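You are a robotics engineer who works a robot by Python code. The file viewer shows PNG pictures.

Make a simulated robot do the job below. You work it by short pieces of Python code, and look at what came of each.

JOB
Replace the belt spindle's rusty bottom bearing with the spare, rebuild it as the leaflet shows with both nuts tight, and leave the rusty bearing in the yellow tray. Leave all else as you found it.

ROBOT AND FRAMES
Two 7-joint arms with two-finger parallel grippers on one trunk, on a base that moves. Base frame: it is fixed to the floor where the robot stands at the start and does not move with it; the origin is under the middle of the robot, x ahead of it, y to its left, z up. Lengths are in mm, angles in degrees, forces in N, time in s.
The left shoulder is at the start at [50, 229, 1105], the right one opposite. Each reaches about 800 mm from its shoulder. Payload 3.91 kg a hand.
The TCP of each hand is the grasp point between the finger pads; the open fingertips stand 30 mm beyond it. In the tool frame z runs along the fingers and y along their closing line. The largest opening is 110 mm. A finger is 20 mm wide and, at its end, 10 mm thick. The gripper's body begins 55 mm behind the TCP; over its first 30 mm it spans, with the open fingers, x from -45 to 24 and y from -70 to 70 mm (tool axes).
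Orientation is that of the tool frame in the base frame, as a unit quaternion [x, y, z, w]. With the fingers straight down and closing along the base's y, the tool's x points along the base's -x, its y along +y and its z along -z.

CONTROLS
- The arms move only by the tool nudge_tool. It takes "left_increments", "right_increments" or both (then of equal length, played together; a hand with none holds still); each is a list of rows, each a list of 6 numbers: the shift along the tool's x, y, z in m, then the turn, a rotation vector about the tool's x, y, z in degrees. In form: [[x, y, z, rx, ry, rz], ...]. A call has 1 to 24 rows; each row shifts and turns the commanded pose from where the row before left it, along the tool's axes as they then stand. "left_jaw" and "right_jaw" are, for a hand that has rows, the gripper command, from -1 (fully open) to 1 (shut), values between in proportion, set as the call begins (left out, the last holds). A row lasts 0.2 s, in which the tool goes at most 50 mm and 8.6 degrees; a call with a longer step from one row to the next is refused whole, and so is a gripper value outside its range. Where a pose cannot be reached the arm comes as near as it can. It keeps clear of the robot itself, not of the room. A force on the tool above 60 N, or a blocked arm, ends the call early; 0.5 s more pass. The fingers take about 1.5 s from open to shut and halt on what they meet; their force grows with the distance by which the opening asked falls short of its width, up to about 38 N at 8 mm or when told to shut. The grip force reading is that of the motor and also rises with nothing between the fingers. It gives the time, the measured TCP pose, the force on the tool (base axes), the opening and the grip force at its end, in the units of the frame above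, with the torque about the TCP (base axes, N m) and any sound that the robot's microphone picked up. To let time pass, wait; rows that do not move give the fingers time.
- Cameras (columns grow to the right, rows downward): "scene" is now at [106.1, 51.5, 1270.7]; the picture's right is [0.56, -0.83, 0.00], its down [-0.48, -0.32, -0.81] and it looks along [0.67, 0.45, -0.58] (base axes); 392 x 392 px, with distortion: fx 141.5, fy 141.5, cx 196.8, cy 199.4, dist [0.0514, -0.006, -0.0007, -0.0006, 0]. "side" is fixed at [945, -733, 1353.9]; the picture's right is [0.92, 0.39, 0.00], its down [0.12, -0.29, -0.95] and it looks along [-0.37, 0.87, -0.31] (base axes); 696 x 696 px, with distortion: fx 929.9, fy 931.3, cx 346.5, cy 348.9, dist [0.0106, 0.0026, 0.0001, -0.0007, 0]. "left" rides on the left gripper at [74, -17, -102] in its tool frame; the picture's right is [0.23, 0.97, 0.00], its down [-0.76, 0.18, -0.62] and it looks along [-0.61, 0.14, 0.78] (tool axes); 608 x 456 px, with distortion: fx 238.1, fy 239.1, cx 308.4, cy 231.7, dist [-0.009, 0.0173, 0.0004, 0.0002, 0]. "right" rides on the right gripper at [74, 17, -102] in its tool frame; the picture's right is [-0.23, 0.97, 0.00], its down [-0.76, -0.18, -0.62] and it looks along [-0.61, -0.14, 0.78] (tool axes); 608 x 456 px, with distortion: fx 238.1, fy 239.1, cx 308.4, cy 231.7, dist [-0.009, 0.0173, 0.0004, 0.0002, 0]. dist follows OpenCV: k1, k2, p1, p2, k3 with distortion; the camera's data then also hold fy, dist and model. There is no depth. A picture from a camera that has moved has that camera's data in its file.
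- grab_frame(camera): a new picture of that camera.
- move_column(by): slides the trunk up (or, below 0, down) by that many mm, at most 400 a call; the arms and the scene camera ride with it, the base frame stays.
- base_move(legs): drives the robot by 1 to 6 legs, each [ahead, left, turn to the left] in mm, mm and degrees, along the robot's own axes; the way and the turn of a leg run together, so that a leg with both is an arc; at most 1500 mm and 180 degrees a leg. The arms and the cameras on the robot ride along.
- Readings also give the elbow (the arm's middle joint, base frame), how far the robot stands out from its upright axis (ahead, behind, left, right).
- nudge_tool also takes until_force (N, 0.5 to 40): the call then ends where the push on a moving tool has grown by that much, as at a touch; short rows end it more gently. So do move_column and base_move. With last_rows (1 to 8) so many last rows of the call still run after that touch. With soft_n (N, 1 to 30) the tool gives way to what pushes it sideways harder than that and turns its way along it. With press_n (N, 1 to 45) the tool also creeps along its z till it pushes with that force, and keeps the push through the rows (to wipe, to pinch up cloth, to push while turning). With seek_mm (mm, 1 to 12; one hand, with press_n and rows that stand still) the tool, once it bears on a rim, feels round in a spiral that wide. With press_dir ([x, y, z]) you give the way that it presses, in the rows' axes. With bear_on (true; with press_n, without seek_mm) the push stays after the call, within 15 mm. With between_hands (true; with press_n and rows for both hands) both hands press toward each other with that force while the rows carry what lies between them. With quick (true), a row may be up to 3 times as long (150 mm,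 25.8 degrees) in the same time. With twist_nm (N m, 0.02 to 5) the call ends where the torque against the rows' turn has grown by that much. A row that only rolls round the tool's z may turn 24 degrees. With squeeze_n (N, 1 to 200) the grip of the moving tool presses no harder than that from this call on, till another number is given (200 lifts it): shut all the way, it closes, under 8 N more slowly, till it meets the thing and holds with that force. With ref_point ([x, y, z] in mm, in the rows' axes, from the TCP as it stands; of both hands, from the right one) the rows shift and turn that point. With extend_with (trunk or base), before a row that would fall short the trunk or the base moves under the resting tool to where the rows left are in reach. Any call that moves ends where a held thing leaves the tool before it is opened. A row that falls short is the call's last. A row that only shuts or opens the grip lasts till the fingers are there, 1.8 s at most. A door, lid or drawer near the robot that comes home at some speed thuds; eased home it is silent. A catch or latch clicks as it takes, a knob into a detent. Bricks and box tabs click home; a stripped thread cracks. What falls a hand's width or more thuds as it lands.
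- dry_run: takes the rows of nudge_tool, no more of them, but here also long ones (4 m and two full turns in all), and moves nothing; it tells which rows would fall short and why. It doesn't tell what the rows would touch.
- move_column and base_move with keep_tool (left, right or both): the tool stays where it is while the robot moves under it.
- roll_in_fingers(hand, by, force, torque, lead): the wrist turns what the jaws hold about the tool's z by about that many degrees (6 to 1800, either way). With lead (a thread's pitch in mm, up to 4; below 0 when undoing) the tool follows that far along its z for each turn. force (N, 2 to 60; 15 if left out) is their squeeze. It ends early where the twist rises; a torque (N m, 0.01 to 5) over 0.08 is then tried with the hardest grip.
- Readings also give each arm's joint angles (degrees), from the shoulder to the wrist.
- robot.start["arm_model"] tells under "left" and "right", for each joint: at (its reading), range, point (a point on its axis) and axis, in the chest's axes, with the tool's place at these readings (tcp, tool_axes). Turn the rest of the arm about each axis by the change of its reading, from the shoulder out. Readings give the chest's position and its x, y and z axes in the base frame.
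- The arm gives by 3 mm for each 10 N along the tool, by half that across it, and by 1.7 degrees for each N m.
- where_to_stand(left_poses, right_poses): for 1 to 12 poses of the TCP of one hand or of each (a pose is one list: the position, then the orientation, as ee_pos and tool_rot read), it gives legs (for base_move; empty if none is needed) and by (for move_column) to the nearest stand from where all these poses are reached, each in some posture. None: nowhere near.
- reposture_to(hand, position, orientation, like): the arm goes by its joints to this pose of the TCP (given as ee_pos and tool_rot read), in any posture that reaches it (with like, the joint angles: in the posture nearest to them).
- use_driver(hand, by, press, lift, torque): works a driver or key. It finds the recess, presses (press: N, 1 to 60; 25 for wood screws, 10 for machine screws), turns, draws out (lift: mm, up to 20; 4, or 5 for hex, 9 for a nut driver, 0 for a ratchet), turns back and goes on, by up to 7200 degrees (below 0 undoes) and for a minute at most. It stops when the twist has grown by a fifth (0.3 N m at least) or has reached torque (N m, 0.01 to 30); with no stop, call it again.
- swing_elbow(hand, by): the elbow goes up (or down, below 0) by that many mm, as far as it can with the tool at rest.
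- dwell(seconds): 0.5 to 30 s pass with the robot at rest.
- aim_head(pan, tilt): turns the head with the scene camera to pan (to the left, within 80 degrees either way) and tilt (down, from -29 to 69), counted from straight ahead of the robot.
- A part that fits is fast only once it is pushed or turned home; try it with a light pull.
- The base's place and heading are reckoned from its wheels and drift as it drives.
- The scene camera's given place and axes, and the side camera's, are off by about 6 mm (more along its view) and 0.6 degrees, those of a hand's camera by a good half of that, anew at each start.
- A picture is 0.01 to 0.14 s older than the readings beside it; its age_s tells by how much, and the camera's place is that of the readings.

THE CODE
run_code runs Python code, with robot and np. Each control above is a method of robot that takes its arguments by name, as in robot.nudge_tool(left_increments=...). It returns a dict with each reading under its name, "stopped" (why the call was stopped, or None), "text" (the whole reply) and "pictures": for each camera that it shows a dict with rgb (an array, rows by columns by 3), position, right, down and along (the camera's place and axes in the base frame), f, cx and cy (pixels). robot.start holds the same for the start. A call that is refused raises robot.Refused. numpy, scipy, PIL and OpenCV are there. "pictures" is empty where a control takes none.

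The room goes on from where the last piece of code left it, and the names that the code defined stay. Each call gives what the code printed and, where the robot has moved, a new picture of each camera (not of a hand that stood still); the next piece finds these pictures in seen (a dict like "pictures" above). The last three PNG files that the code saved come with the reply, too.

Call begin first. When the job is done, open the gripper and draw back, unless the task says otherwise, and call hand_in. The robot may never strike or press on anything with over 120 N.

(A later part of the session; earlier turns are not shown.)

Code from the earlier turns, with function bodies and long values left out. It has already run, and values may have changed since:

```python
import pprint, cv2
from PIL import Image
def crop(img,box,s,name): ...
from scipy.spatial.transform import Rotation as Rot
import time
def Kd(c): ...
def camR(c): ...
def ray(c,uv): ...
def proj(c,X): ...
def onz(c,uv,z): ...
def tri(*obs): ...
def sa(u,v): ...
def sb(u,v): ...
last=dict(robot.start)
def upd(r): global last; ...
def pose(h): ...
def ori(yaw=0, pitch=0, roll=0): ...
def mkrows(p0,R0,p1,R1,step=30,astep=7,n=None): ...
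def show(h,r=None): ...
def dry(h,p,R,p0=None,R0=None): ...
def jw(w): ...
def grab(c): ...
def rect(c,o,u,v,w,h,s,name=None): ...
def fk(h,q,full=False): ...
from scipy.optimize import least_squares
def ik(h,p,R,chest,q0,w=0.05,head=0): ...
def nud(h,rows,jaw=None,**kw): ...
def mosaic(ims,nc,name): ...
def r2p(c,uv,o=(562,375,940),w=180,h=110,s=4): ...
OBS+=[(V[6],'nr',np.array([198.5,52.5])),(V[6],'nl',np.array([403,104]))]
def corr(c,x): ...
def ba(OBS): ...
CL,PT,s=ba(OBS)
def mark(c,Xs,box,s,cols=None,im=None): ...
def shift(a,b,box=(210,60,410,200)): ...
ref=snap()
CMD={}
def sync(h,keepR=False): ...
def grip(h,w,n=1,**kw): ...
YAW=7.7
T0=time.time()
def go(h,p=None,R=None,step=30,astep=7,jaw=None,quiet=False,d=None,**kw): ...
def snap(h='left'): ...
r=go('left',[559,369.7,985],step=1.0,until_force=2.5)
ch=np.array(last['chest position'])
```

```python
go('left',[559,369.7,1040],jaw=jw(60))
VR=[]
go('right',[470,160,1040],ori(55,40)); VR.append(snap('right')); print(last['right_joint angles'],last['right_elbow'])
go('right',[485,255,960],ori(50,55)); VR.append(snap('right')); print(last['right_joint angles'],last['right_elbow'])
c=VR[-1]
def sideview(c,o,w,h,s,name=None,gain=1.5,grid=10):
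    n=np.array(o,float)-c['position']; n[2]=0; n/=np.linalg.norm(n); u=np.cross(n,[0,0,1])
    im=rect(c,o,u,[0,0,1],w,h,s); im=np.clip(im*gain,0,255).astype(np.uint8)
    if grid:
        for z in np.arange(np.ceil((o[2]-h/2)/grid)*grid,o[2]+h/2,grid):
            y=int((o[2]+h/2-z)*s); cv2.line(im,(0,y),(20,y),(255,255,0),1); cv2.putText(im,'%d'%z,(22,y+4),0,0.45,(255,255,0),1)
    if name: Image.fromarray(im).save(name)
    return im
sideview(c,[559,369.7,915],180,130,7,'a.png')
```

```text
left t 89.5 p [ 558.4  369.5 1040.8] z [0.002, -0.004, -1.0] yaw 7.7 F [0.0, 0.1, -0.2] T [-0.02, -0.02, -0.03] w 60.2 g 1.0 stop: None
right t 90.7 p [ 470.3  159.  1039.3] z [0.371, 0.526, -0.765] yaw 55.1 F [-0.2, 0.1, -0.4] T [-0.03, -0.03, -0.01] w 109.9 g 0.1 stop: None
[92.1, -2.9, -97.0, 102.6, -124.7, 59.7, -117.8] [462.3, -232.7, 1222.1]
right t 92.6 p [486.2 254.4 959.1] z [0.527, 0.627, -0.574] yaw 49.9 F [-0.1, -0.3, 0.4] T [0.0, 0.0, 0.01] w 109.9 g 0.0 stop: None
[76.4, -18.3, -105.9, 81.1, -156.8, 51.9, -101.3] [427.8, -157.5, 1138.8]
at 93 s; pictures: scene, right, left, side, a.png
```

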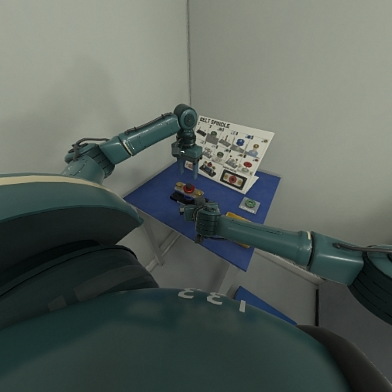

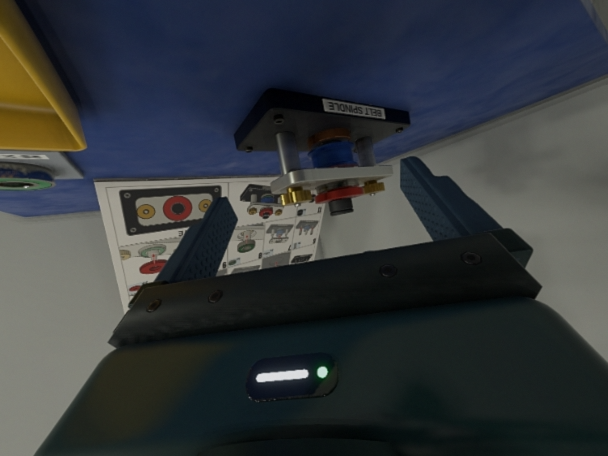

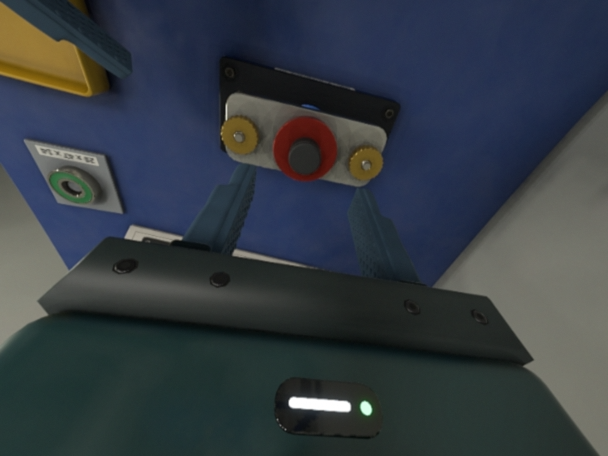

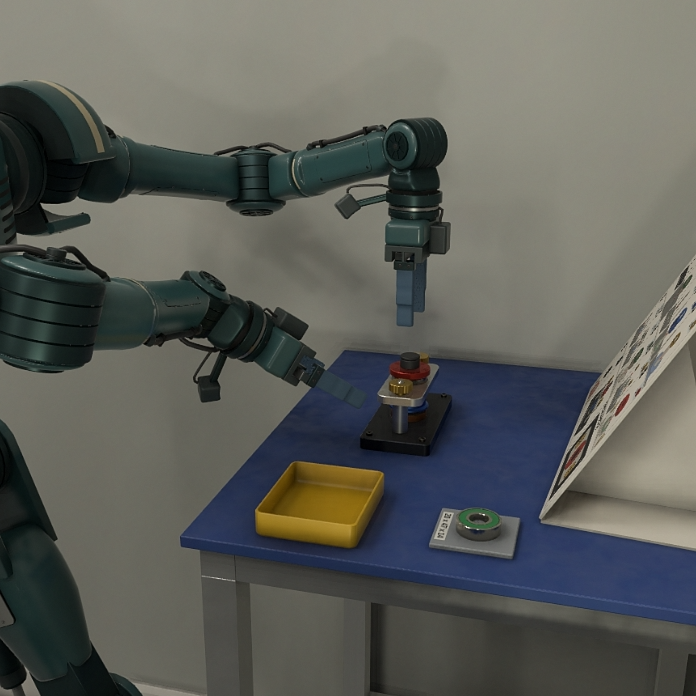

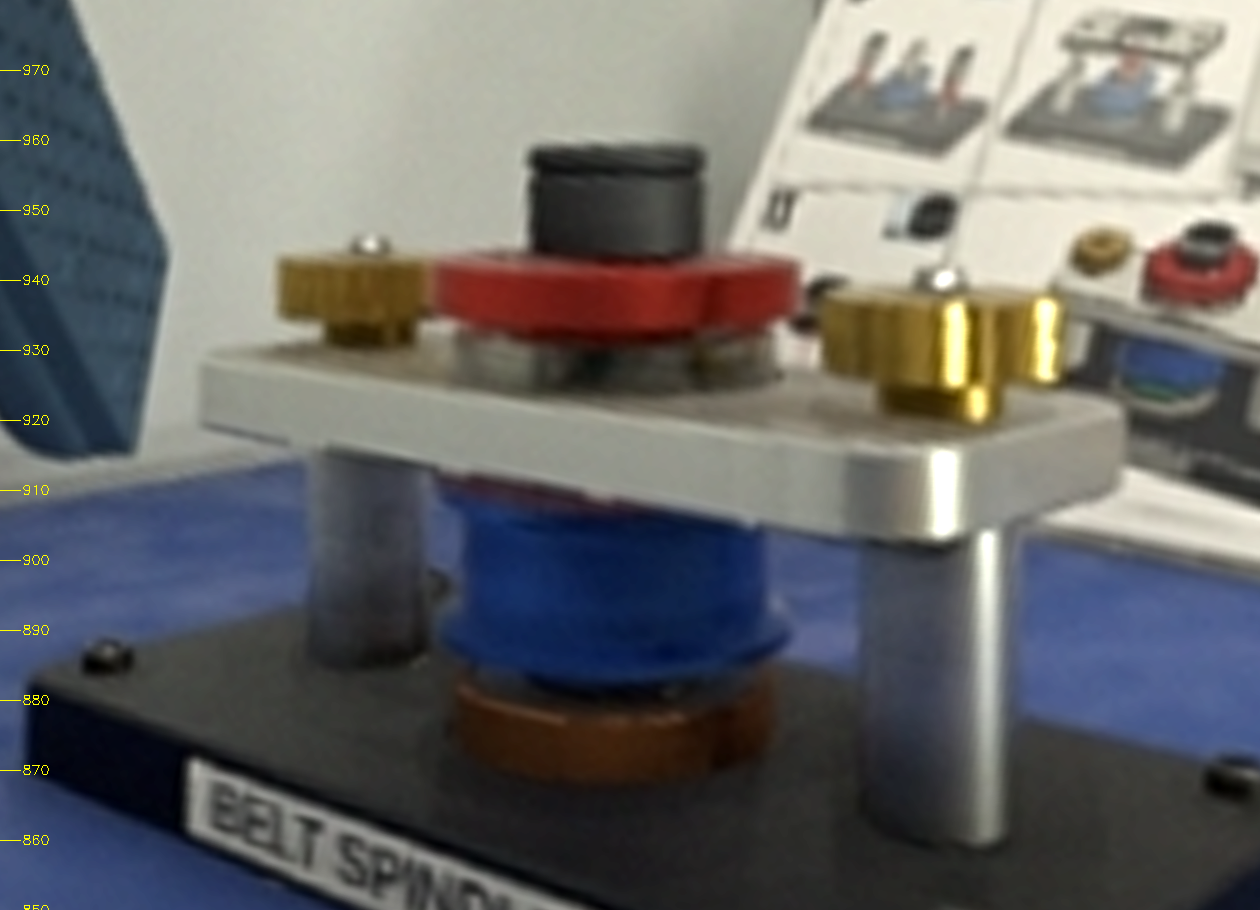

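```python
def ba(OBS,extra=None,base=lambda c:c):
    names=sorted({k for _,k,_ in OBS}); X0=[tri(*[(c,uv) for c,kk,uv in OBS if kk==k])[0] for k in names]
    def f(x):
        D={k:x[6+3*i:9+3*i] for i,k in enumerate(names)}
        r=[proj(corr(c,x),D[k])[0]-uv for c,k,uv in OBS]
        return np.r_[np.concatenate(r)/0.8,x[:3]/4,x[3:6]/0.4,extra(D) if extra else []]
    s=least_squares(f,np.r_[np.zeros(6),np.concatenate(X0)])
    print('corr',s.x[:6],'rms px',np.sqrt(np.mean(s.fun[:2*len(OBS)]**2))*.8)
    D={k:s.x[6+3*i:9+3*i] for i,k in enumerate(names)}
    for k in D: print(k,D[k])
    return s.x[:6],D,s
CL,PT,s=ba(OBS,lambda D:[(D['cap'][2]-960)/0.3])
print(np.linalg.norm(PT['sL']-PT['sR']),(PT['sL']+PT['sR'])/2,np.degrees(np.arctan2(*(PT['sL']-PT['sR'])[[0,1]])))
O=np.array([559.1,369.7,0]); U=np.array([np.cos(np.radians(YAW)),np.sin(np.radians(YAW)),0]); W=np.array([-U[1],U[0],0]); ZT=859.5
def uv(u,v,z): return O+u*U+v*W+np.array([0,0,z])
def tuv(p): p=np.array(p)-O; return np.array([p@U,p@W,p[2]])
def mf(h='left',s=1.0):
    r=upd(robot.dwell(seconds=s)); f=np.array(r[h+'_mean force']); print('  meanF uvz',np.array([f@U,f@W,f[2]]),'pos uvz',tuv(r[h+'_ee_pos']),'cmd',tuv(CMD[h][0]),'T',r[h+'_ft_torque'],'w',r[h+'_gripper_width']); return f
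go('left',uv(0,0,1000),ori(YAW),jaw=jw(42))
go('left',uv(0,0,977),step=5,until_force=6); mf()
grip('left',None,squeeze_n=20); mf()
CAP0=snap(); sideview(snap('right'),[559,369.7,935],130,100,7,'a.png');
```

```text
corr [ 2.47  4.26  4.    0.22 -0.11  0.38] rms px 0.7370173499646008
cap [559.36 369.46 960.24]
fl [582.7  451.68 880.71]
fr [603.56 296.92 879.43]
nl [514.96 442.46 881.56]
nr [535.9  287.87 881.88]
sL [551.8  423.23 945.64]
sR [566.22 316.3  946.24]
107.89928595871918 [559.01 369.77 945.94] -7.682314913646718
left t 93.9 p [ 558.1  369.2 1002.6] z [0.002, -0.004, -1.0] yaw 7.7 F [-0.1, 0.3, 0.3] T [-0.03, -0.02, 0.01] w 42.2 g 0.0 stop: None
left t 95.2 p [557.4 369.2 975.4] z [0.002, -0.004, -1.0] yaw 7.7 F [0.2, -0.5, 0.3] T [-0.01, 0.0, -0.02] w 42.2 g 0.1 stop: None
  meanF uvz [ 0.07 -0.16  0.27] pos uvz [ -1.77  -0.37 975.7 ] cmd [  0.   0. 977.] T [0.02, -0.01, 0.01] w 42.2
left t 97.4 p [557.4 369.1 975.7] z [0.002, -0.004, -1.0] yaw 7.7 F [-0.2, -0.3, -0.5] T [0.04, 0.02, 0.0] w 25.3 g 17.7 stop: None
  meanF uvz [-0.26 -0.   -0.08] pos uvz [ -1.77  -0.37 975.7 ] cmd [  0.   0. 977.] T [-0.01, -0.02, 0.02] w 25.3
at 99 s; pictures: scene, left, side, a.png
```

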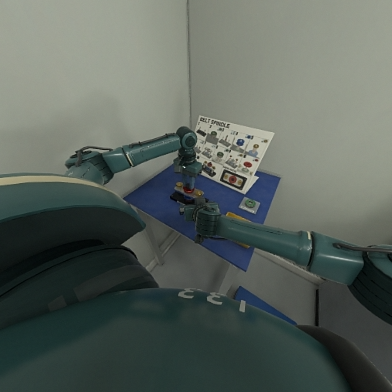

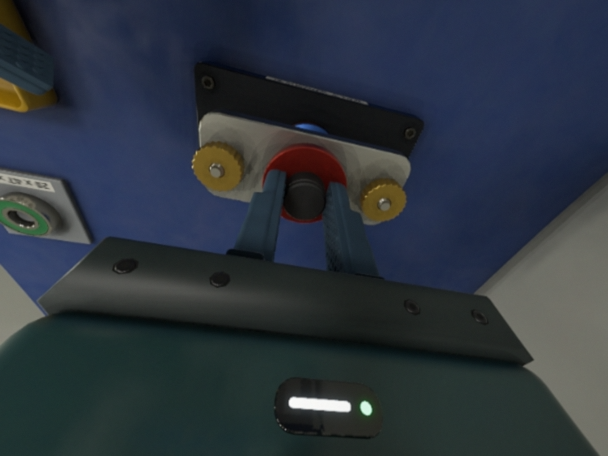

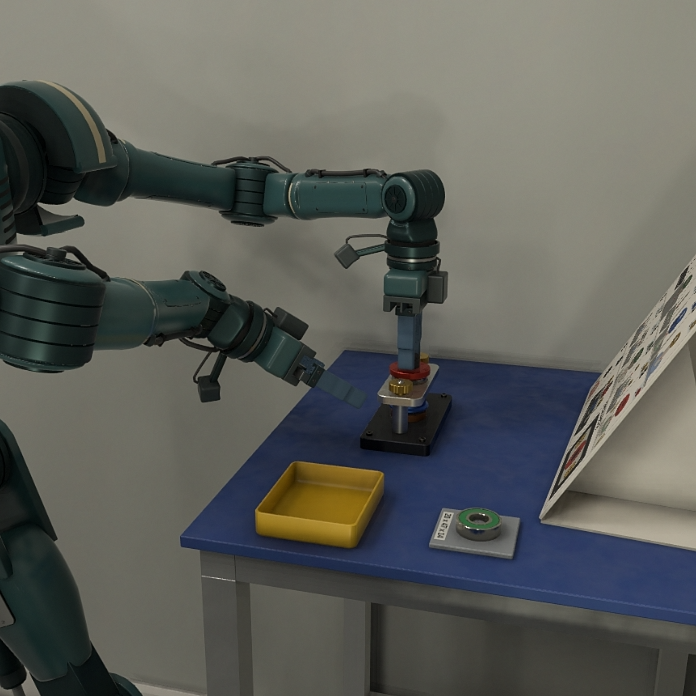

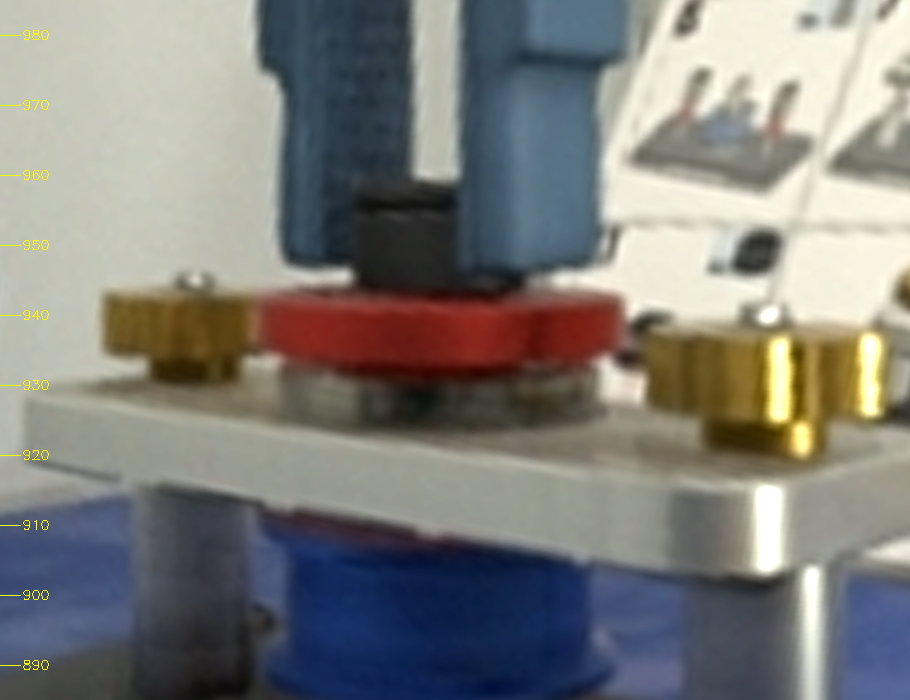

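```python
r=go('left',uv(0,0,985),step=1,until_force=10); mf()
if not r['stopped']:
    r=go('left',uv(0,0,1005),step=2,until_force=10); mf()
CAP1=snap(); sideview(snap('right'),[559,369.7,945],130,100,7,'a.png');
```

```text
!! off cmd [-0.2  0.5 -3.2] [-0.35  0.09 -0.02]
left t 101.2 p [558.9 370.2 981.8] z [-0.002, -0.006, -1.0] yaw 7.7 F [-0.8, -0.4, -7.9] T [0.01, -0.01, -0.01] w 25.3 g 18.2 stop: None
  meanF uvz [-1.19 -0.72 -7.98] pos uvz [ -0.12   0.62 981.9 ] cmd [  0.   0. 985.] T [-0.02, 0.04, 0.0] w 25.3
  >> heard: pop
left t 104.7 p [ 558.8  370.4 1006. ] z [0.0, -0.004, -1.0] yaw 7.7 F [0.5, 0.1, 0.6] T [-0.05, 0.03, 0.05] w 25.3 g 17.6 stop: None
  meanF uvz [-0.26  0.1  -0.42] pos uvz [  -0.12    0.62 1005.5 ] cmd [   0.    0. 1005.] T [0.0, 0.01, -0.03] w 25.3
at 107 s; pictures: scene, left, side, a.png
```

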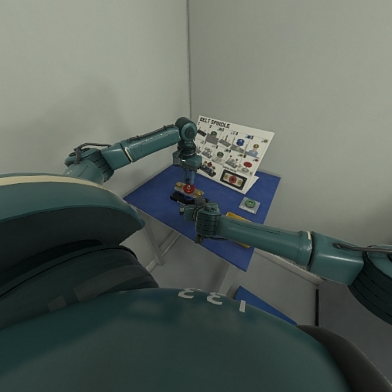

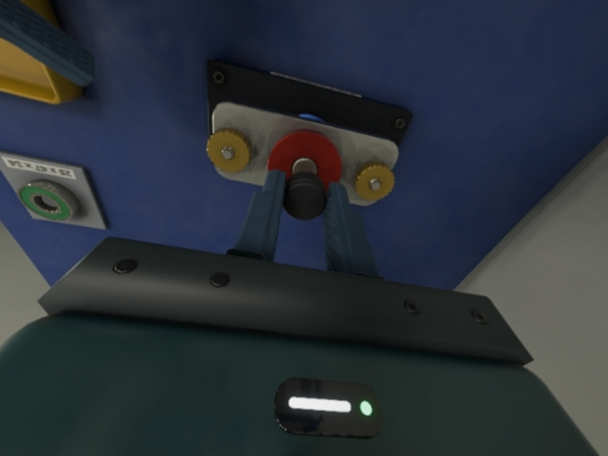

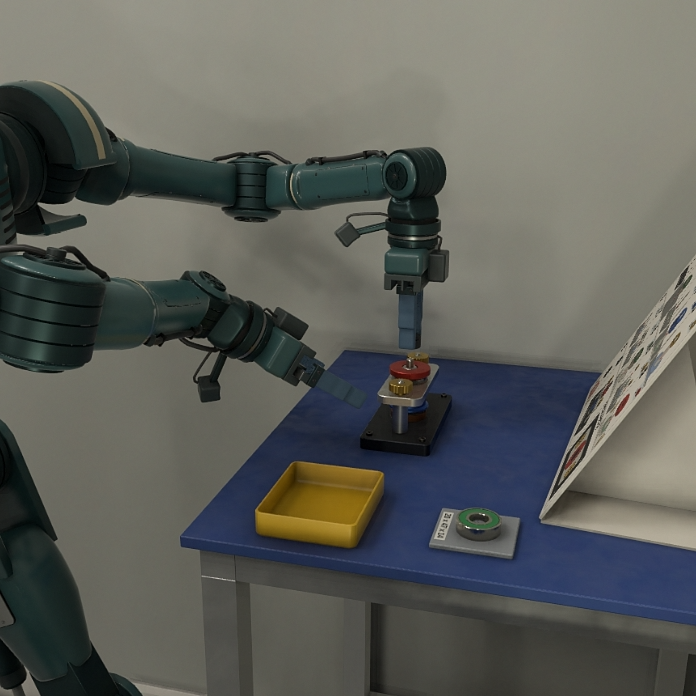

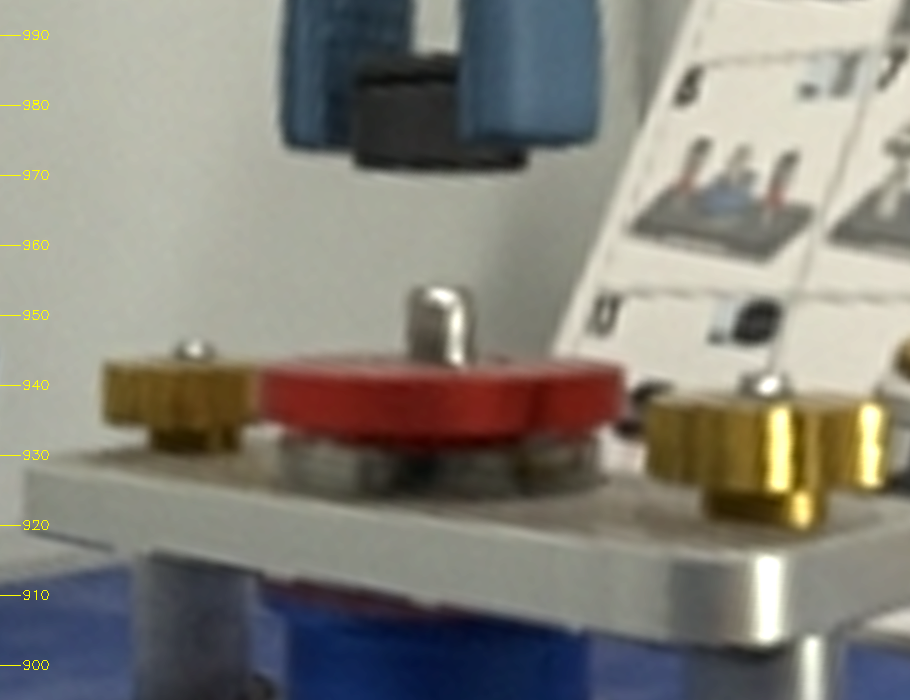

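```python
PARK={}
def place(name,u,v,zt,wopen,zsafe=1005,f=2.5,h='left'):
    go(h,uv(u,v,max(zsafe,CMD[h][0][2])),quiet=True)
    go(h,uv(u,v,zt+8),step=20,quiet=True)
    r=go(h,uv(u,v,zt-3),step=0.7,until_force=f); mf(h,0.5)
    if not r['stopped']: print('NO TOUCH'); return
    PARK[name]=dict(cmd=CMD[h],meas=pose(h),held=snap(h))
    grip(h,wopen,2); PARK[name]['open']=snap(h)
    go(h,d=[0,0,25],step=8,quiet=True); PARK[name]['up']=snap(h)
    go(h,uv(u,v,zsafe))
place('cap',60,150,893.5,42)
mosaic([PARK['cap'][k]['rgb'][100:280,200:420].repeat(2,0).repeat(2,1) for k in('held','open','up')],3,'a.png'); print(last['left_elbow'],last['left_joint angles'])
```

```text
>> stopped in row 16 (left hand): the force on the tool changed by as much as was asked; the commanded pose now lies on the row's line, as far along as the tool got
left t 113.8 p [596.9 526.4 892.6] z [0.0, -0.004, -1.0] yaw 7.7 F [-1.0, -0.4, 0.4] T [0.0, 0.0, 0.04] w 25.3 g 17.5 stop: stopped in row 16 (left hand): the force on the tool changed by as much as was asked; the commanded pose now lies on the row's line, as far along as the tool got
  meanF uvz [-0.02  0.4  -0.07] pos uvz [ 58.47 150.32 892.6 ] cmd [ 60.  150.  892.6] T [0.01, 0.0, -0.03] w 25.3
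left t 115.6 p [596.9 526.6 892.7] z [0.0, -0.004, -1.0] yaw 7.7 F [0.4, -0.4, -0.1] T [0.03, -0.01, 0.0] w 42.3 g 0.0 stop: None
left t 118.8 p [ 598.4  527.  1005.5] z [0.0, -0.004, -1.0] yaw 7.7 F [-1.0, -0.2, 0.1] T [-0.02, 0.01, -0.01] w 42.3 g 0.1 stop: None
[308.7, 451.1, 1153.4] [66.0, 59.9, -48.6, 54.4, 68.6, -99.1, -3.8]
at 119 s; pictures: scene, left, side, a.png
```

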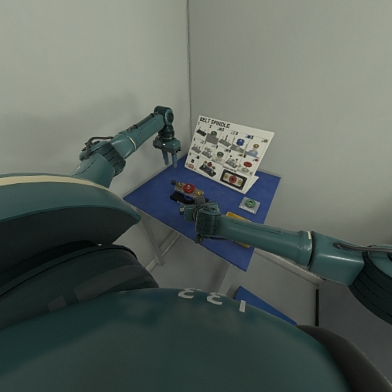

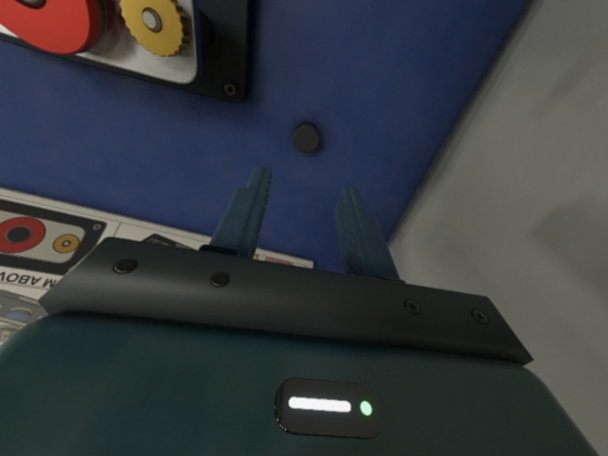

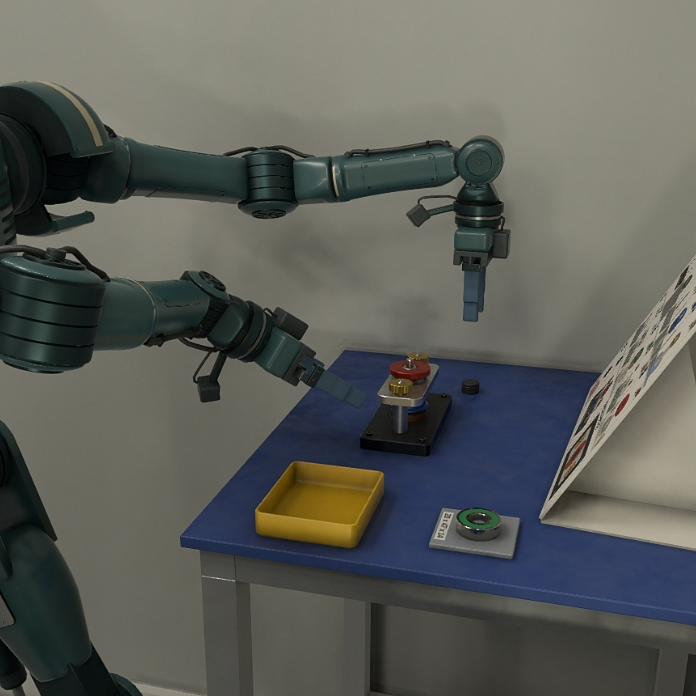

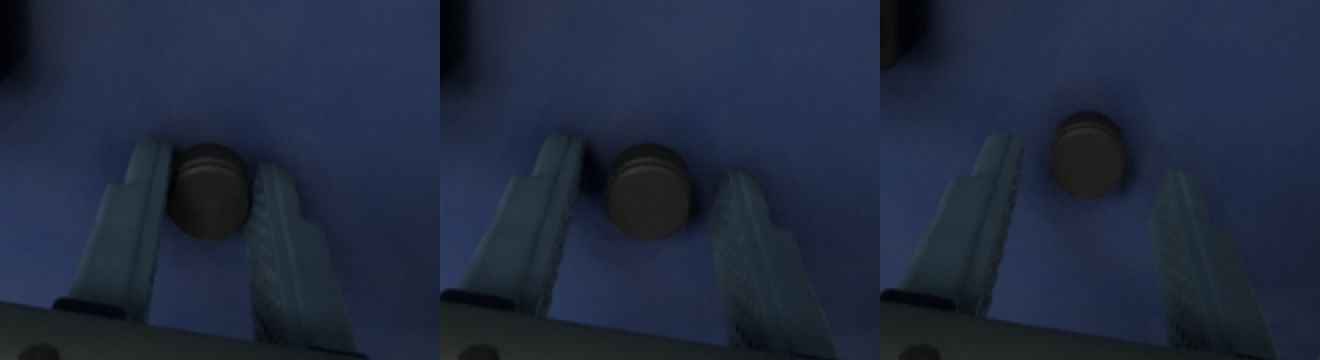

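```python
RA=ori(YAW); RB=ori(YAW-90)
go('left',uv(0,0,1010),RB,jaw=jw(66)); print(last['left_elbow'],last['left_joint angles'])
TOPB=snap()
go('left',uv(0,0,980),step=10)
go('left',uv(0,0,965.5),step=3,until_force=5); mf()
a=sideview(snap('right'),[559,369.7,940],130,70,6)
grip('left',None,squeeze_n=15); mf()
DISC0=snap(); b=sideview(snap('right'),[559,369.7,940],130,70,6); mosaic([a,b],1,'a.png')
```

```text
left t 121.9 p [ 559.5  369.7 1010. ] z [0.0, 0.0, -1.0] yaw -82.1 F [0.1, -0.6, 0.2] T [0.0, -0.01, -0.02] w 66.1 g 0.1 stop: None
[276.4, 463.5, 1150.8] [57.8, 65.6, -50.4, 93.7, 77.8, -100.3, -59.7]
left t 123.4 p [557.5 370.1 980.6] z [-0.002, 0.001, -1.0] yaw -82.1 F [-0.1, 0.1, 0.2] T [0.0, 0.03, -0.02] w 66.1 g 0.2 stop: None
left t 124.7 p [559.3 369.2 966.4] z [-0.002, 0.001, -1.0] yaw -82.1 F [0.2, 0.6, 0.9] T [-0.03, -0.01, 0.02] w 66.1 g 0.0 stop: None
  meanF uvz [ 0.21 -0.35  0.16] pos uvz [  0.02  -0.61 966.5 ] cmd [  0.    0.  965.5] T [0.02, 0.05, 0.03] w 66.1
left t 127.4 p [559.4 369.2 966.5] z [0.0, 0.0, -1.0] yaw -82.1 F [0.2, -0.4, -0.1] T [0.01, 0.01, 0.04] w 53.5 g 13.7 stop: None
  meanF uvz [0.48 0.25 0.2 ] pos uvz [  0.33  -0.55 966.5 ] cmd [  0.    0.  965.5] T [-0.01, 0.01, 0.01] w 53.4
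at 129 s; pictures: scene, left, side, a.png
```

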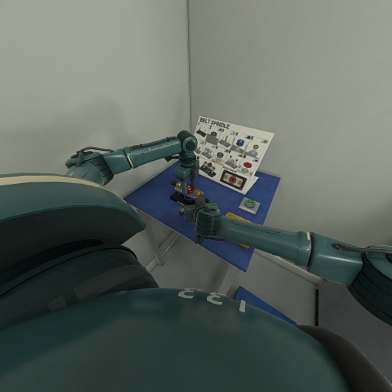

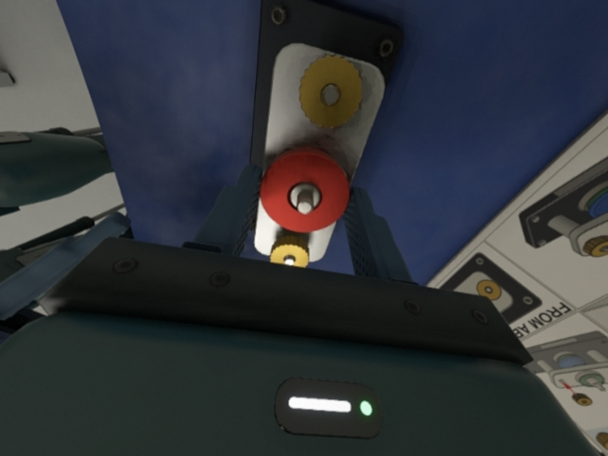

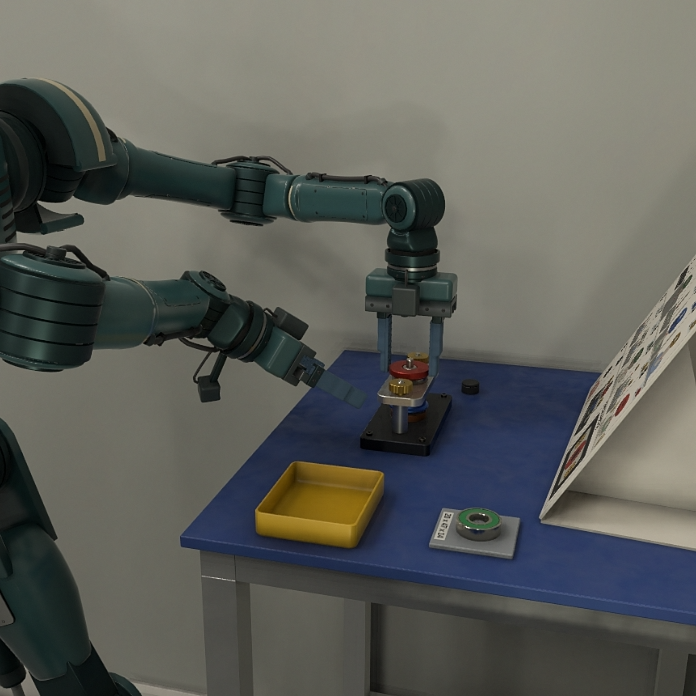

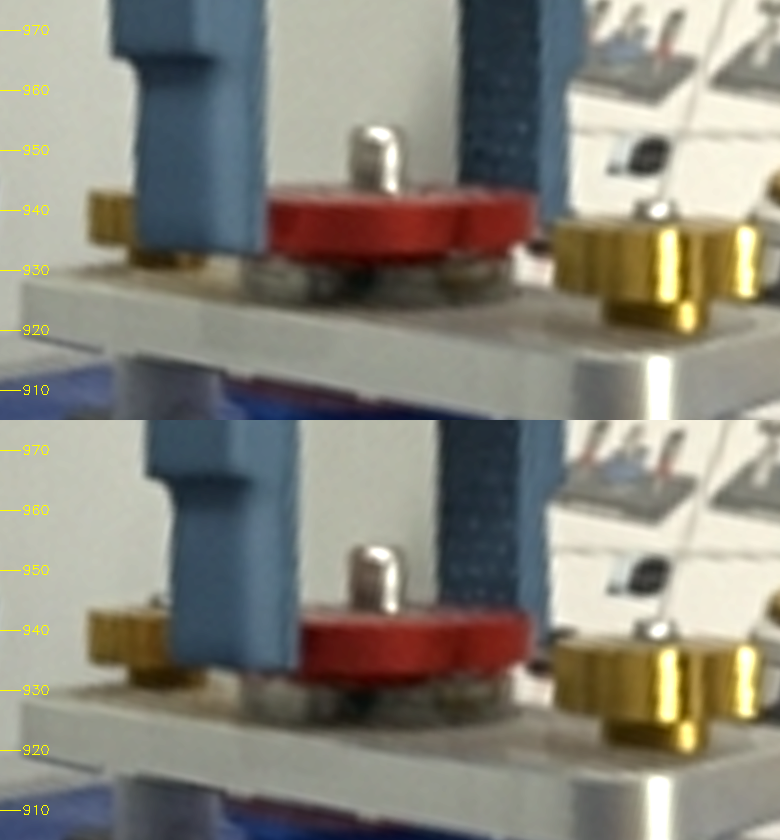

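```python
r=go('left',uv(0,0,980),step=1,until_force=6); mf()
if not r['stopped']:
    r=go('left',uv(0,0,1000),step=2,until_force=6); mf()
DISC1=snap(); sideview(snap('right'),[559,369.7,945],130,100,7,'a.png');
```

```text
left t 132.7 p [558.9 370.7 981.8] z [0.0, 0.0, -1.0] yaw -82.1 F [-1.0, 0.6, -1.0] T [0.02, 0.0, 0.01] w 53.4 g 13.9 stop: None
  meanF uvz [-0.14  0.16 -0.43] pos uvz [ -0.15   1.13 981.6 ] cmd [  0.   0. 980.] T [-0.01, 0.01, 0.0] w 53.4
  !! off cmd [-0.6  2.4  2.2] [0.   0.   0.17]
left t 136.1 p [ 558.5  372.1 1002.2] z [0.0, 0.0, -1.0] yaw -82.1 F [0.3, 0.0, 0.1] T [0.01, -0.02, 0.0] w 53.4 g 13.6 stop: None
  meanF uvz [-0.27 -0.   -0.5 ] pos uvz [  -0.26    2.56 1001.9 ] cmd [   0.    0. 1000.] T [-0.01, 0.0, -0.02] w 53.4
at 138 s; pictures: scene, left, side, a.png
```

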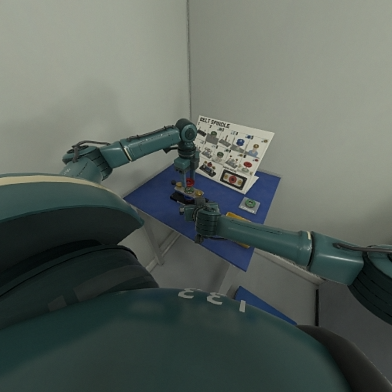

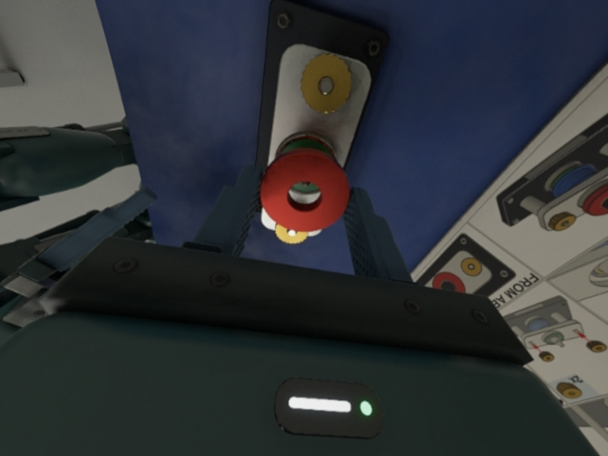

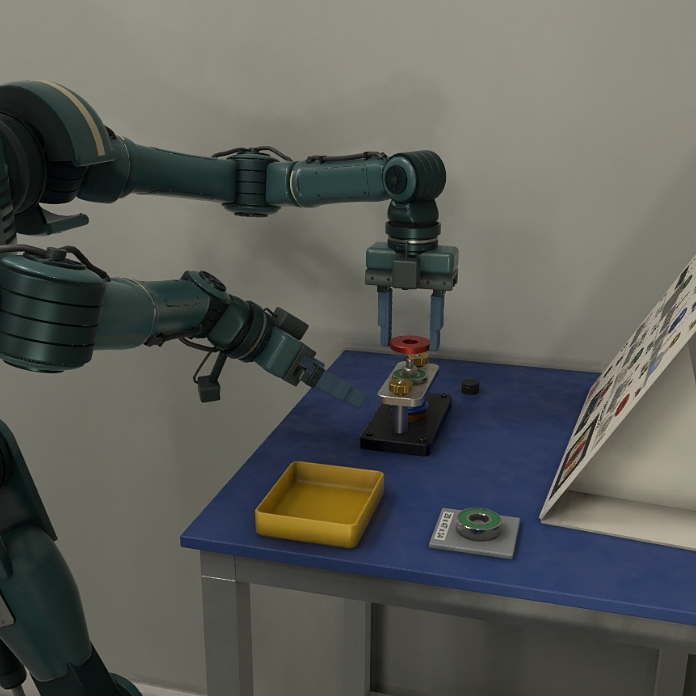

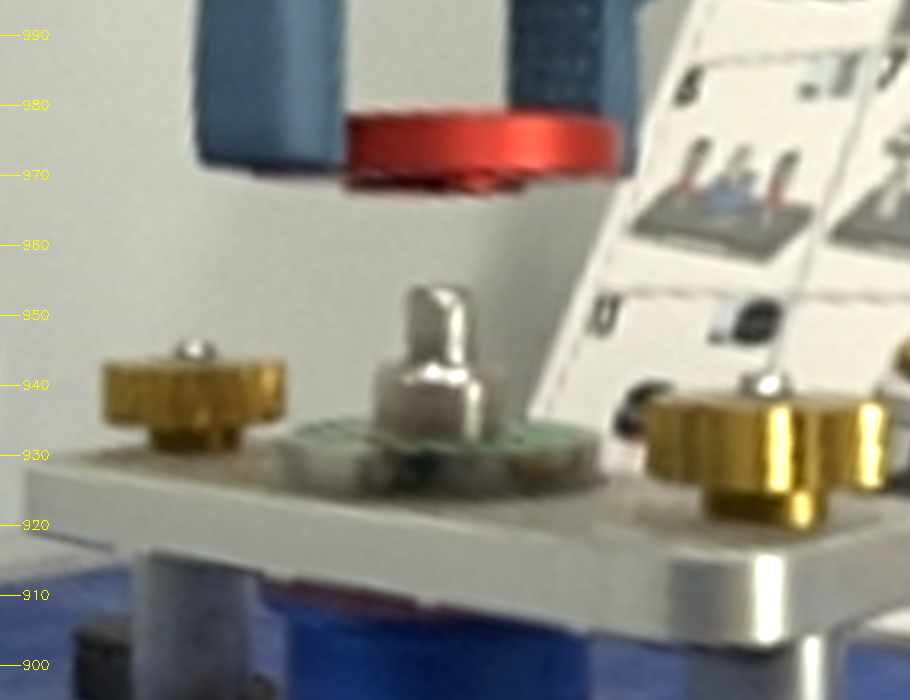

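```python
place('disc',-30,165,892.5,68)
mosaic([PARK['disc'][k]['rgb'][100:280,200:420].repeat(2,0).repeat(2,1) for k in('held','open','up')],3,'a.png'); print(last['left_elbow'],last['left_joint angles'])
go('left',uv(0,54,1000),jaw=jw(42)); NL0=snap()
rect(NL0,uv(0,30,940),-W,U,150,80,8,'b.png');
```

```text
!! off cmd [-2.66  1.31  2.8 ] [0.   0.   0.17]
  >> stopped in row 16 (left hand): the force on the tool changed by as much as was asked; the commanded pose now lies on the row's line, as far along as the tool got
left t 145.1 p [506.9 529.6 891.9] z [0.0, 0.0, -1.0] yaw -82.1 F [0.2, 0.3, 0.5] T [0.0, 0.01, 0.03] w 53.4 g 14.6 stop: stopped in row 16 (left hand): the force on the tool changed by as much as was asked; the commanded pose now lies on the row's line, as far along as the tool got
  meanF uvz [-0.27 -0.35  0.46] pos uvz [-30.3  165.45 891.9 ] cmd [-30.  165.  891.9] T [0.0, -0.05, -0.04] w 53.4
left t 146.9 p [506.9 529.6 891.9] z [0.0, 0.0, -1.0] yaw -82.1 F [0.1, 0.7, 0.2] T [0.02, 0.01, 0.03] w 68.2 g 0.0 stop: None
left t 150.2 p [ 505.9  531.6 1005.7] z [0.0, 0.0, -1.0] yaw -82.1 F [-0.2, 0.0, 0.3] T [0.0, -0.01, 0.01] w 68.2 g 0.1 stop: None
[208.1, 492.9, 1188.3] [50.9, 81.1, -47.5, 80.1, 83.8, -92.6, -85.5]
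left t 151.7 p [550.  423.  999.7] z [0.0, -0.006, -1.0] yaw -82.5 F [-1.0, 0.4, -0.8] T [-0.03, 0.0, -0.01] w 48.2 g 0.0 stop: None
at 152 s; pictures: scene, left, side, a.png, b.png
```

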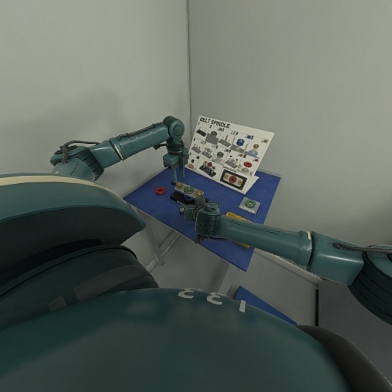

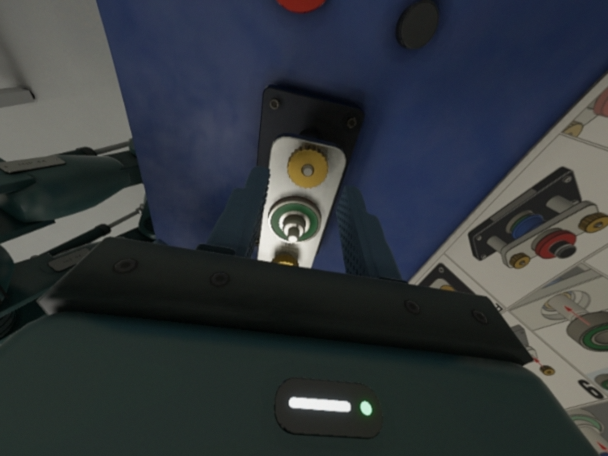

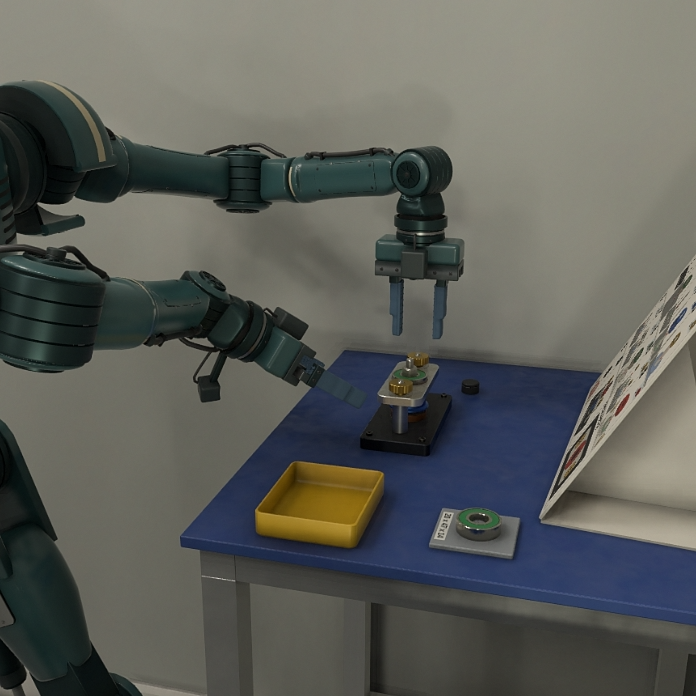

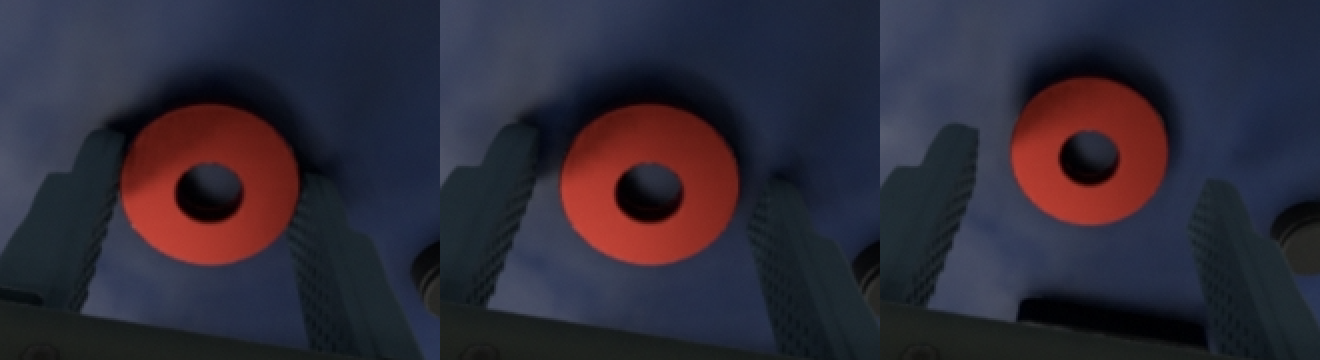

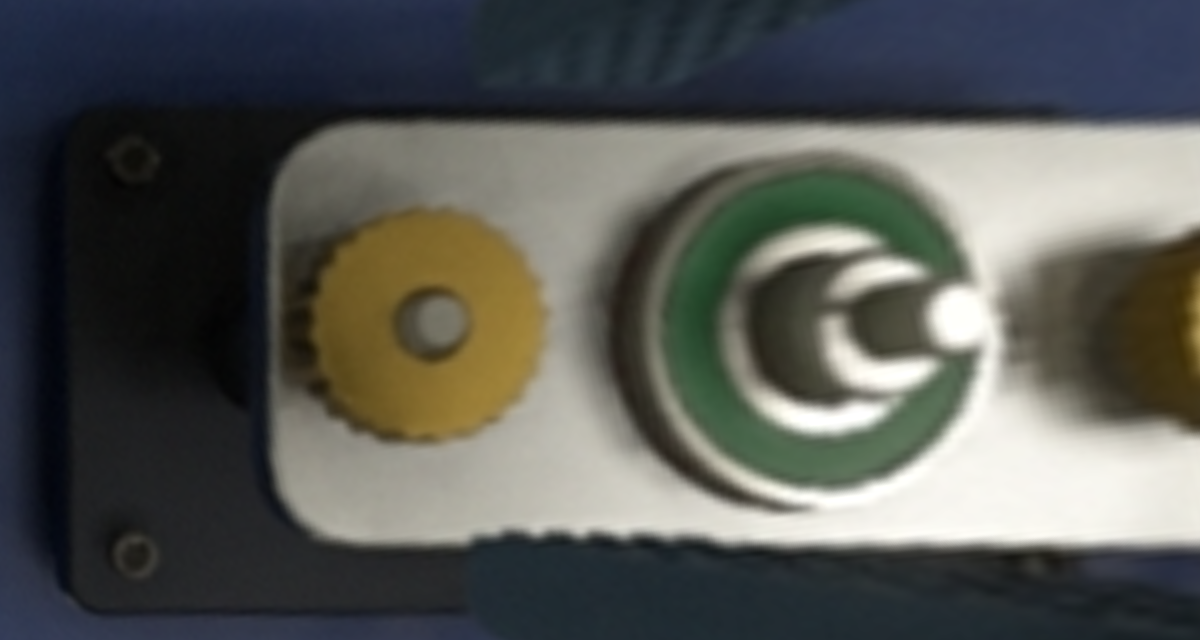

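```python
go('left',uv(0,53.5,980),RA,jaw=jw(38))
go('left',uv(0,53.5,965),step=2,until_force=4); mf()
grip('left',None,squeeze_n=20); fa=mf(s=1.5); NLa=snap()
a=sideview(snap('right'),uv(0,40,940),110,60,7)
grip('left',38); mf()
go('left',None,RB); mf()
grip('left',None,squeeze_n=20); fb=mf(s=1.5); NLb=snap()
b=sideview(snap('right'),uv(0,40,940),110,60,7); mosaic([a,b],1,'a.png')
```

```text
left t 155.4 p [551.9 422.4 980. ] z [0.002, 0.0, -1.0] yaw 7.7 F [0.8, -0.9, -0.1] T [-0.01, 0.02, -0.04] w 38.2 g 0.1 stop: None
left t 157.3 p [549.6 423.3 966.3] z [0.002, 0.0, -1.0] yaw 7.7 F [0.0, -0.2, -0.2] T [-0.02, 0.0, 0.01] w 38.2 g 0.0 stop: None
  meanF uvz [-0.45  0.07 -0.08] pos uvz [ -2.02  54.46 966.5 ] cmd [ -0.   53.5 965. ] T [0.03, 0.01, 0.01] w 38.2
left t 159.1 p [551.4 424.1 967.1] z [-0.004, -0.002, -1.0] yaw 7.7 F [-0.8, 1.3, -0.7] T [-0.05, 0.0, -0.02] w 29.3 g 17.2 stop: None
  meanF uvz [-1.72  2.72  0.21] pos uvz [ -0.34  54.94 967.1 ] cmd [ -0.   53.5 965. ] T [-0.02, 0.05, -0.03] w 29.3
left t 162.2 p [551.8 423.5 967.1] z [-0.004, -0.002, -1.0] yaw 7.7 F [-0.2, 0.6, -0.1] T [-0.01, 0.0, -0.04] w 38.1 g 0.0 stop: None
  meanF uvz [-0.01 -0.01 -0.18] pos uvz [ -0.28  54.63 967.  ] cmd [ -0.   53.5 965. ] T [0.0, -0.02, 0.02] w 38.1
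left t 166.2 p [552.5 424.4 964.9] z [-0.005, -0.003, -1.0] yaw -82.6 F [0.1, 0.6, 0.6] T [-0.02, -0.02, -0.03] w 38.1 g 0.0 stop: None
  meanF uvz [ 0.03 -0.03  0.14] pos uvz [  0.89  55.08 965.1 ] cmd [ -0.   53.5 965. ] T [-0.02, 0.03, -0.01] w 38.1
left t 168.1 p [552.6 424.4 965. ] z [-0.007, -0.002, -1.0] yaw -82.3 F [0.2, 0.5, -0.6] T [0.03, 0.0, -0.03] w 29.2 g 16.3 stop: None
  meanF uvz [ 0.2   0.07 -0.03] pos uvz [  0.89  55.08 965.  ] cmd [ -0.   53.5 965. ] T [-0.02, 0.09, -0.05] w 28.9
at 171 s; pictures: scene, left, side, a.png
```

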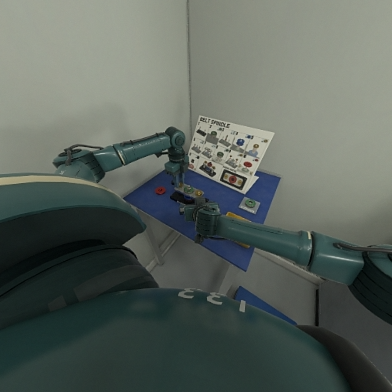

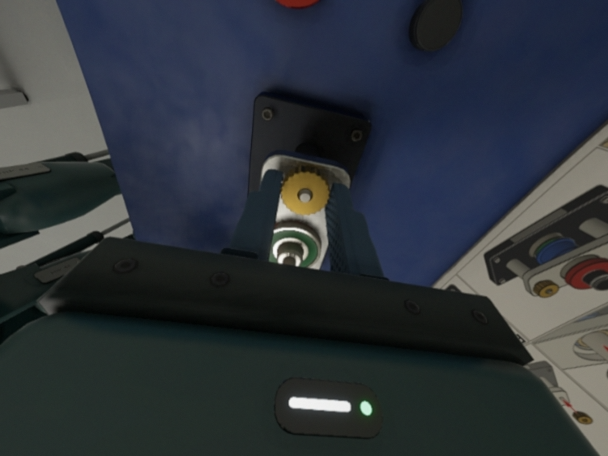

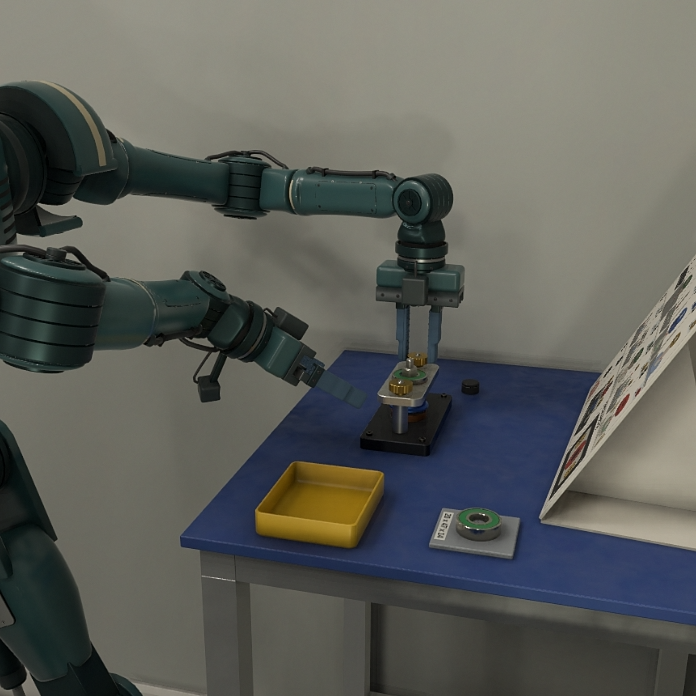

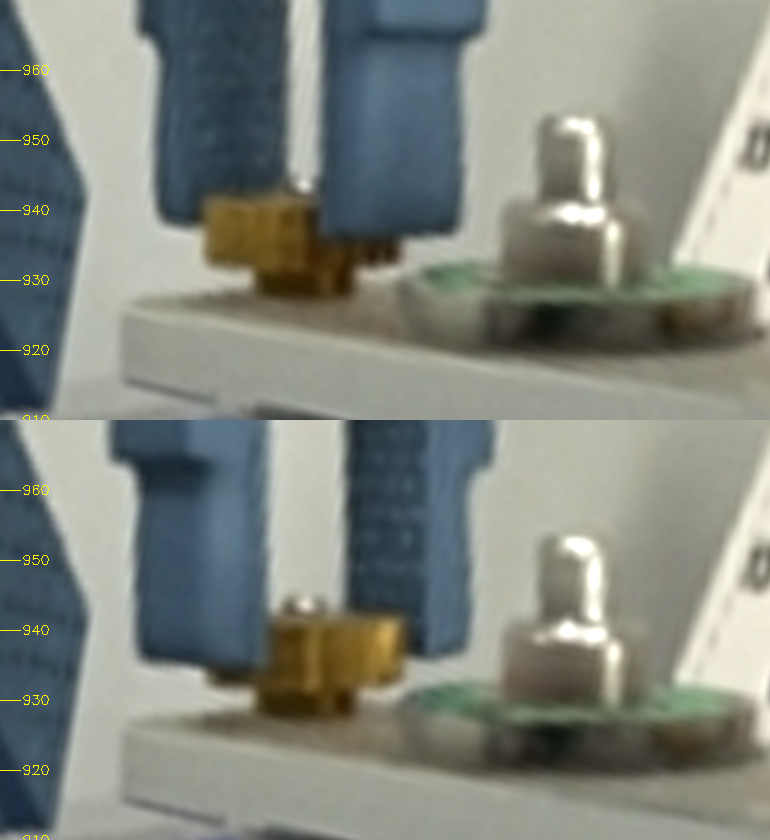

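```python
grip('left',38)
go('left',uv(0.2,54.5,964),ori(YAW-90-20))
grip('left',None,squeeze_n=200); mf(); N0=snap()
def yawof(R):
    y=R.apply([0,1,0]); return np.degrees(np.arctan2(-y[0],y[1]))
def turn(h,deg,dz=0,n=1,jaw=None,**kw):
    # deg>0: anticlockwise seen from above; dz>0: up
    p,R=CMD[h]; rows=[[0,0,-dz/1000/n,0,0,-deg/n]]*n
    r=nud(h,rows,jaw,**kw)
    CMD[h]=(p+R.apply([0,0,-dz]),R*Rot.from_rotvec([0,0,-np.radians(deg)]))
    if r['stopped']:
        a=(yawof(pose(h)[1])-yawof(R)+180)%360-180
        CMD[h]=(p+R.apply([0,0,-dz*np.clip(a/deg,0,1)]),R*Rot.from_rotvec([0,0,-np.radians(a)]))
    return r
for i in range(16):
    turn('left',1.5 if i<10 else 5); print(round(yawof(CMD['left'][1]),1),round(yawof(pose('left')[1]),1),last['left_ft_torque'],last['left_ft_force'],last['left_gripper_width'],last['left_grip_force'])
    if abs(last['left_ft_torque'][2])>1.2: break
N1=snap()
mosaic([np.clip(rect(c,uv(0,54.5,941.5),-W,U,50,50,12)*1.4,0,255).astype(np.uint8) for c in (N0,N1)],2,'a.png')
```

```text
left t 171.2 p [552.6 424.4 965. ] z [-0.007, -0.002, -1.0] yaw -82.3 F [-0.3, -0.1, 0.6] T [0.0, -0.02, -0.02] w 37.9 g 0.0 stop: None
left t 172.3 p [550.6 424.1 964.7] z [-0.001, -0.006, -1.0] yaw -102.2 F [0.4, 0.6, 0.3] T [-0.01, 0.04, 0.0] w 37.9 g 0.1 stop: None
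left t 172.8 p [551.  424.  964.7] z [-0.001, -0.006, -1.0] yaw -102.2 F [0.2, 0.3, 0.1] T [0.01, -0.17, -0.06] w 28.5 g 37.8 stop: None
  meanF uvz [ 0.37 -0.22  0.15] pos uvz [ -0.75  54.9  964.7 ] cmd [  0.2  54.5 964. ] T [-0.01, -0.04, -0.01] w 28.4
-100.8 -100.7 [0.06, -0.03, -0.11] [0.2, 1.1, -0.1] 28.4 37.9
-99.3 -99.4 [0.0, 0.04, -0.08] [0.2, 0.0, 1.0] 28.4 38.1
-97.8 -98.0 [-0.03, 0.06, -0.09] [0.0, 0.4, 2.8] 28.4 38.2
-96.3 -96.6 [-0.03, 0.0, -0.07] [0.6, -0.1, 2.3] 28.4 37.7
-94.8 -95.1 [-0.01, 0.05, -0.03] [0.8, 0.7, 1.5] 28.4 37.9
-93.3 -93.5 [-0.05, 0.02, -0.03] [1.2, 0.4, 2.7] 28.4 38.5
-91.8 -92.1 [-0.02, 0.03, -0.1] [-0.4, 1.0, 0.9] 28.4 38.5
-90.3 -90.8 [0.05, 0.02, -0.06] [2.0, -1.3, 0.0] 28.4 37.8
-88.8 -89.2 [0.0, -0.02, -0.07] [0.8, -0.4, 0.1] 28.4 38.2
-87.3 -87.4 [-0.03, -0.04, -0.08] [1.4, -0.7, 0.4] 28.4 38.7
-82.3 -82.1 [-0.02, -0.03, -0.01] [0.1, -0.4, 0.4] 28.4 37.3
-77.3 -77.5 [0.02, 0.02, -0.08] [1.2, 0.7, -0.2] 28.4 38.2
-72.3 -72.2 [-0.01, -0.11, -0.07] [-0.5, -0.6, -0.6] 28.4 38.2
-67.3 -67.4 [0.06, 0.02, -0.01] [0.2, 0.1, 2.5] 28.4 38.4
-62.3 -62.5 [-0.04, 0.03, -0.04] [-0.2, -0.6, 2.9] 28.4 37.8
-57.3 -57.3 [-0.02, 0.04, -0.05] [0.5, 0.4, 0.1] 28.4 37.6
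at 183 s; pictures: scene, left, side, a.png
```

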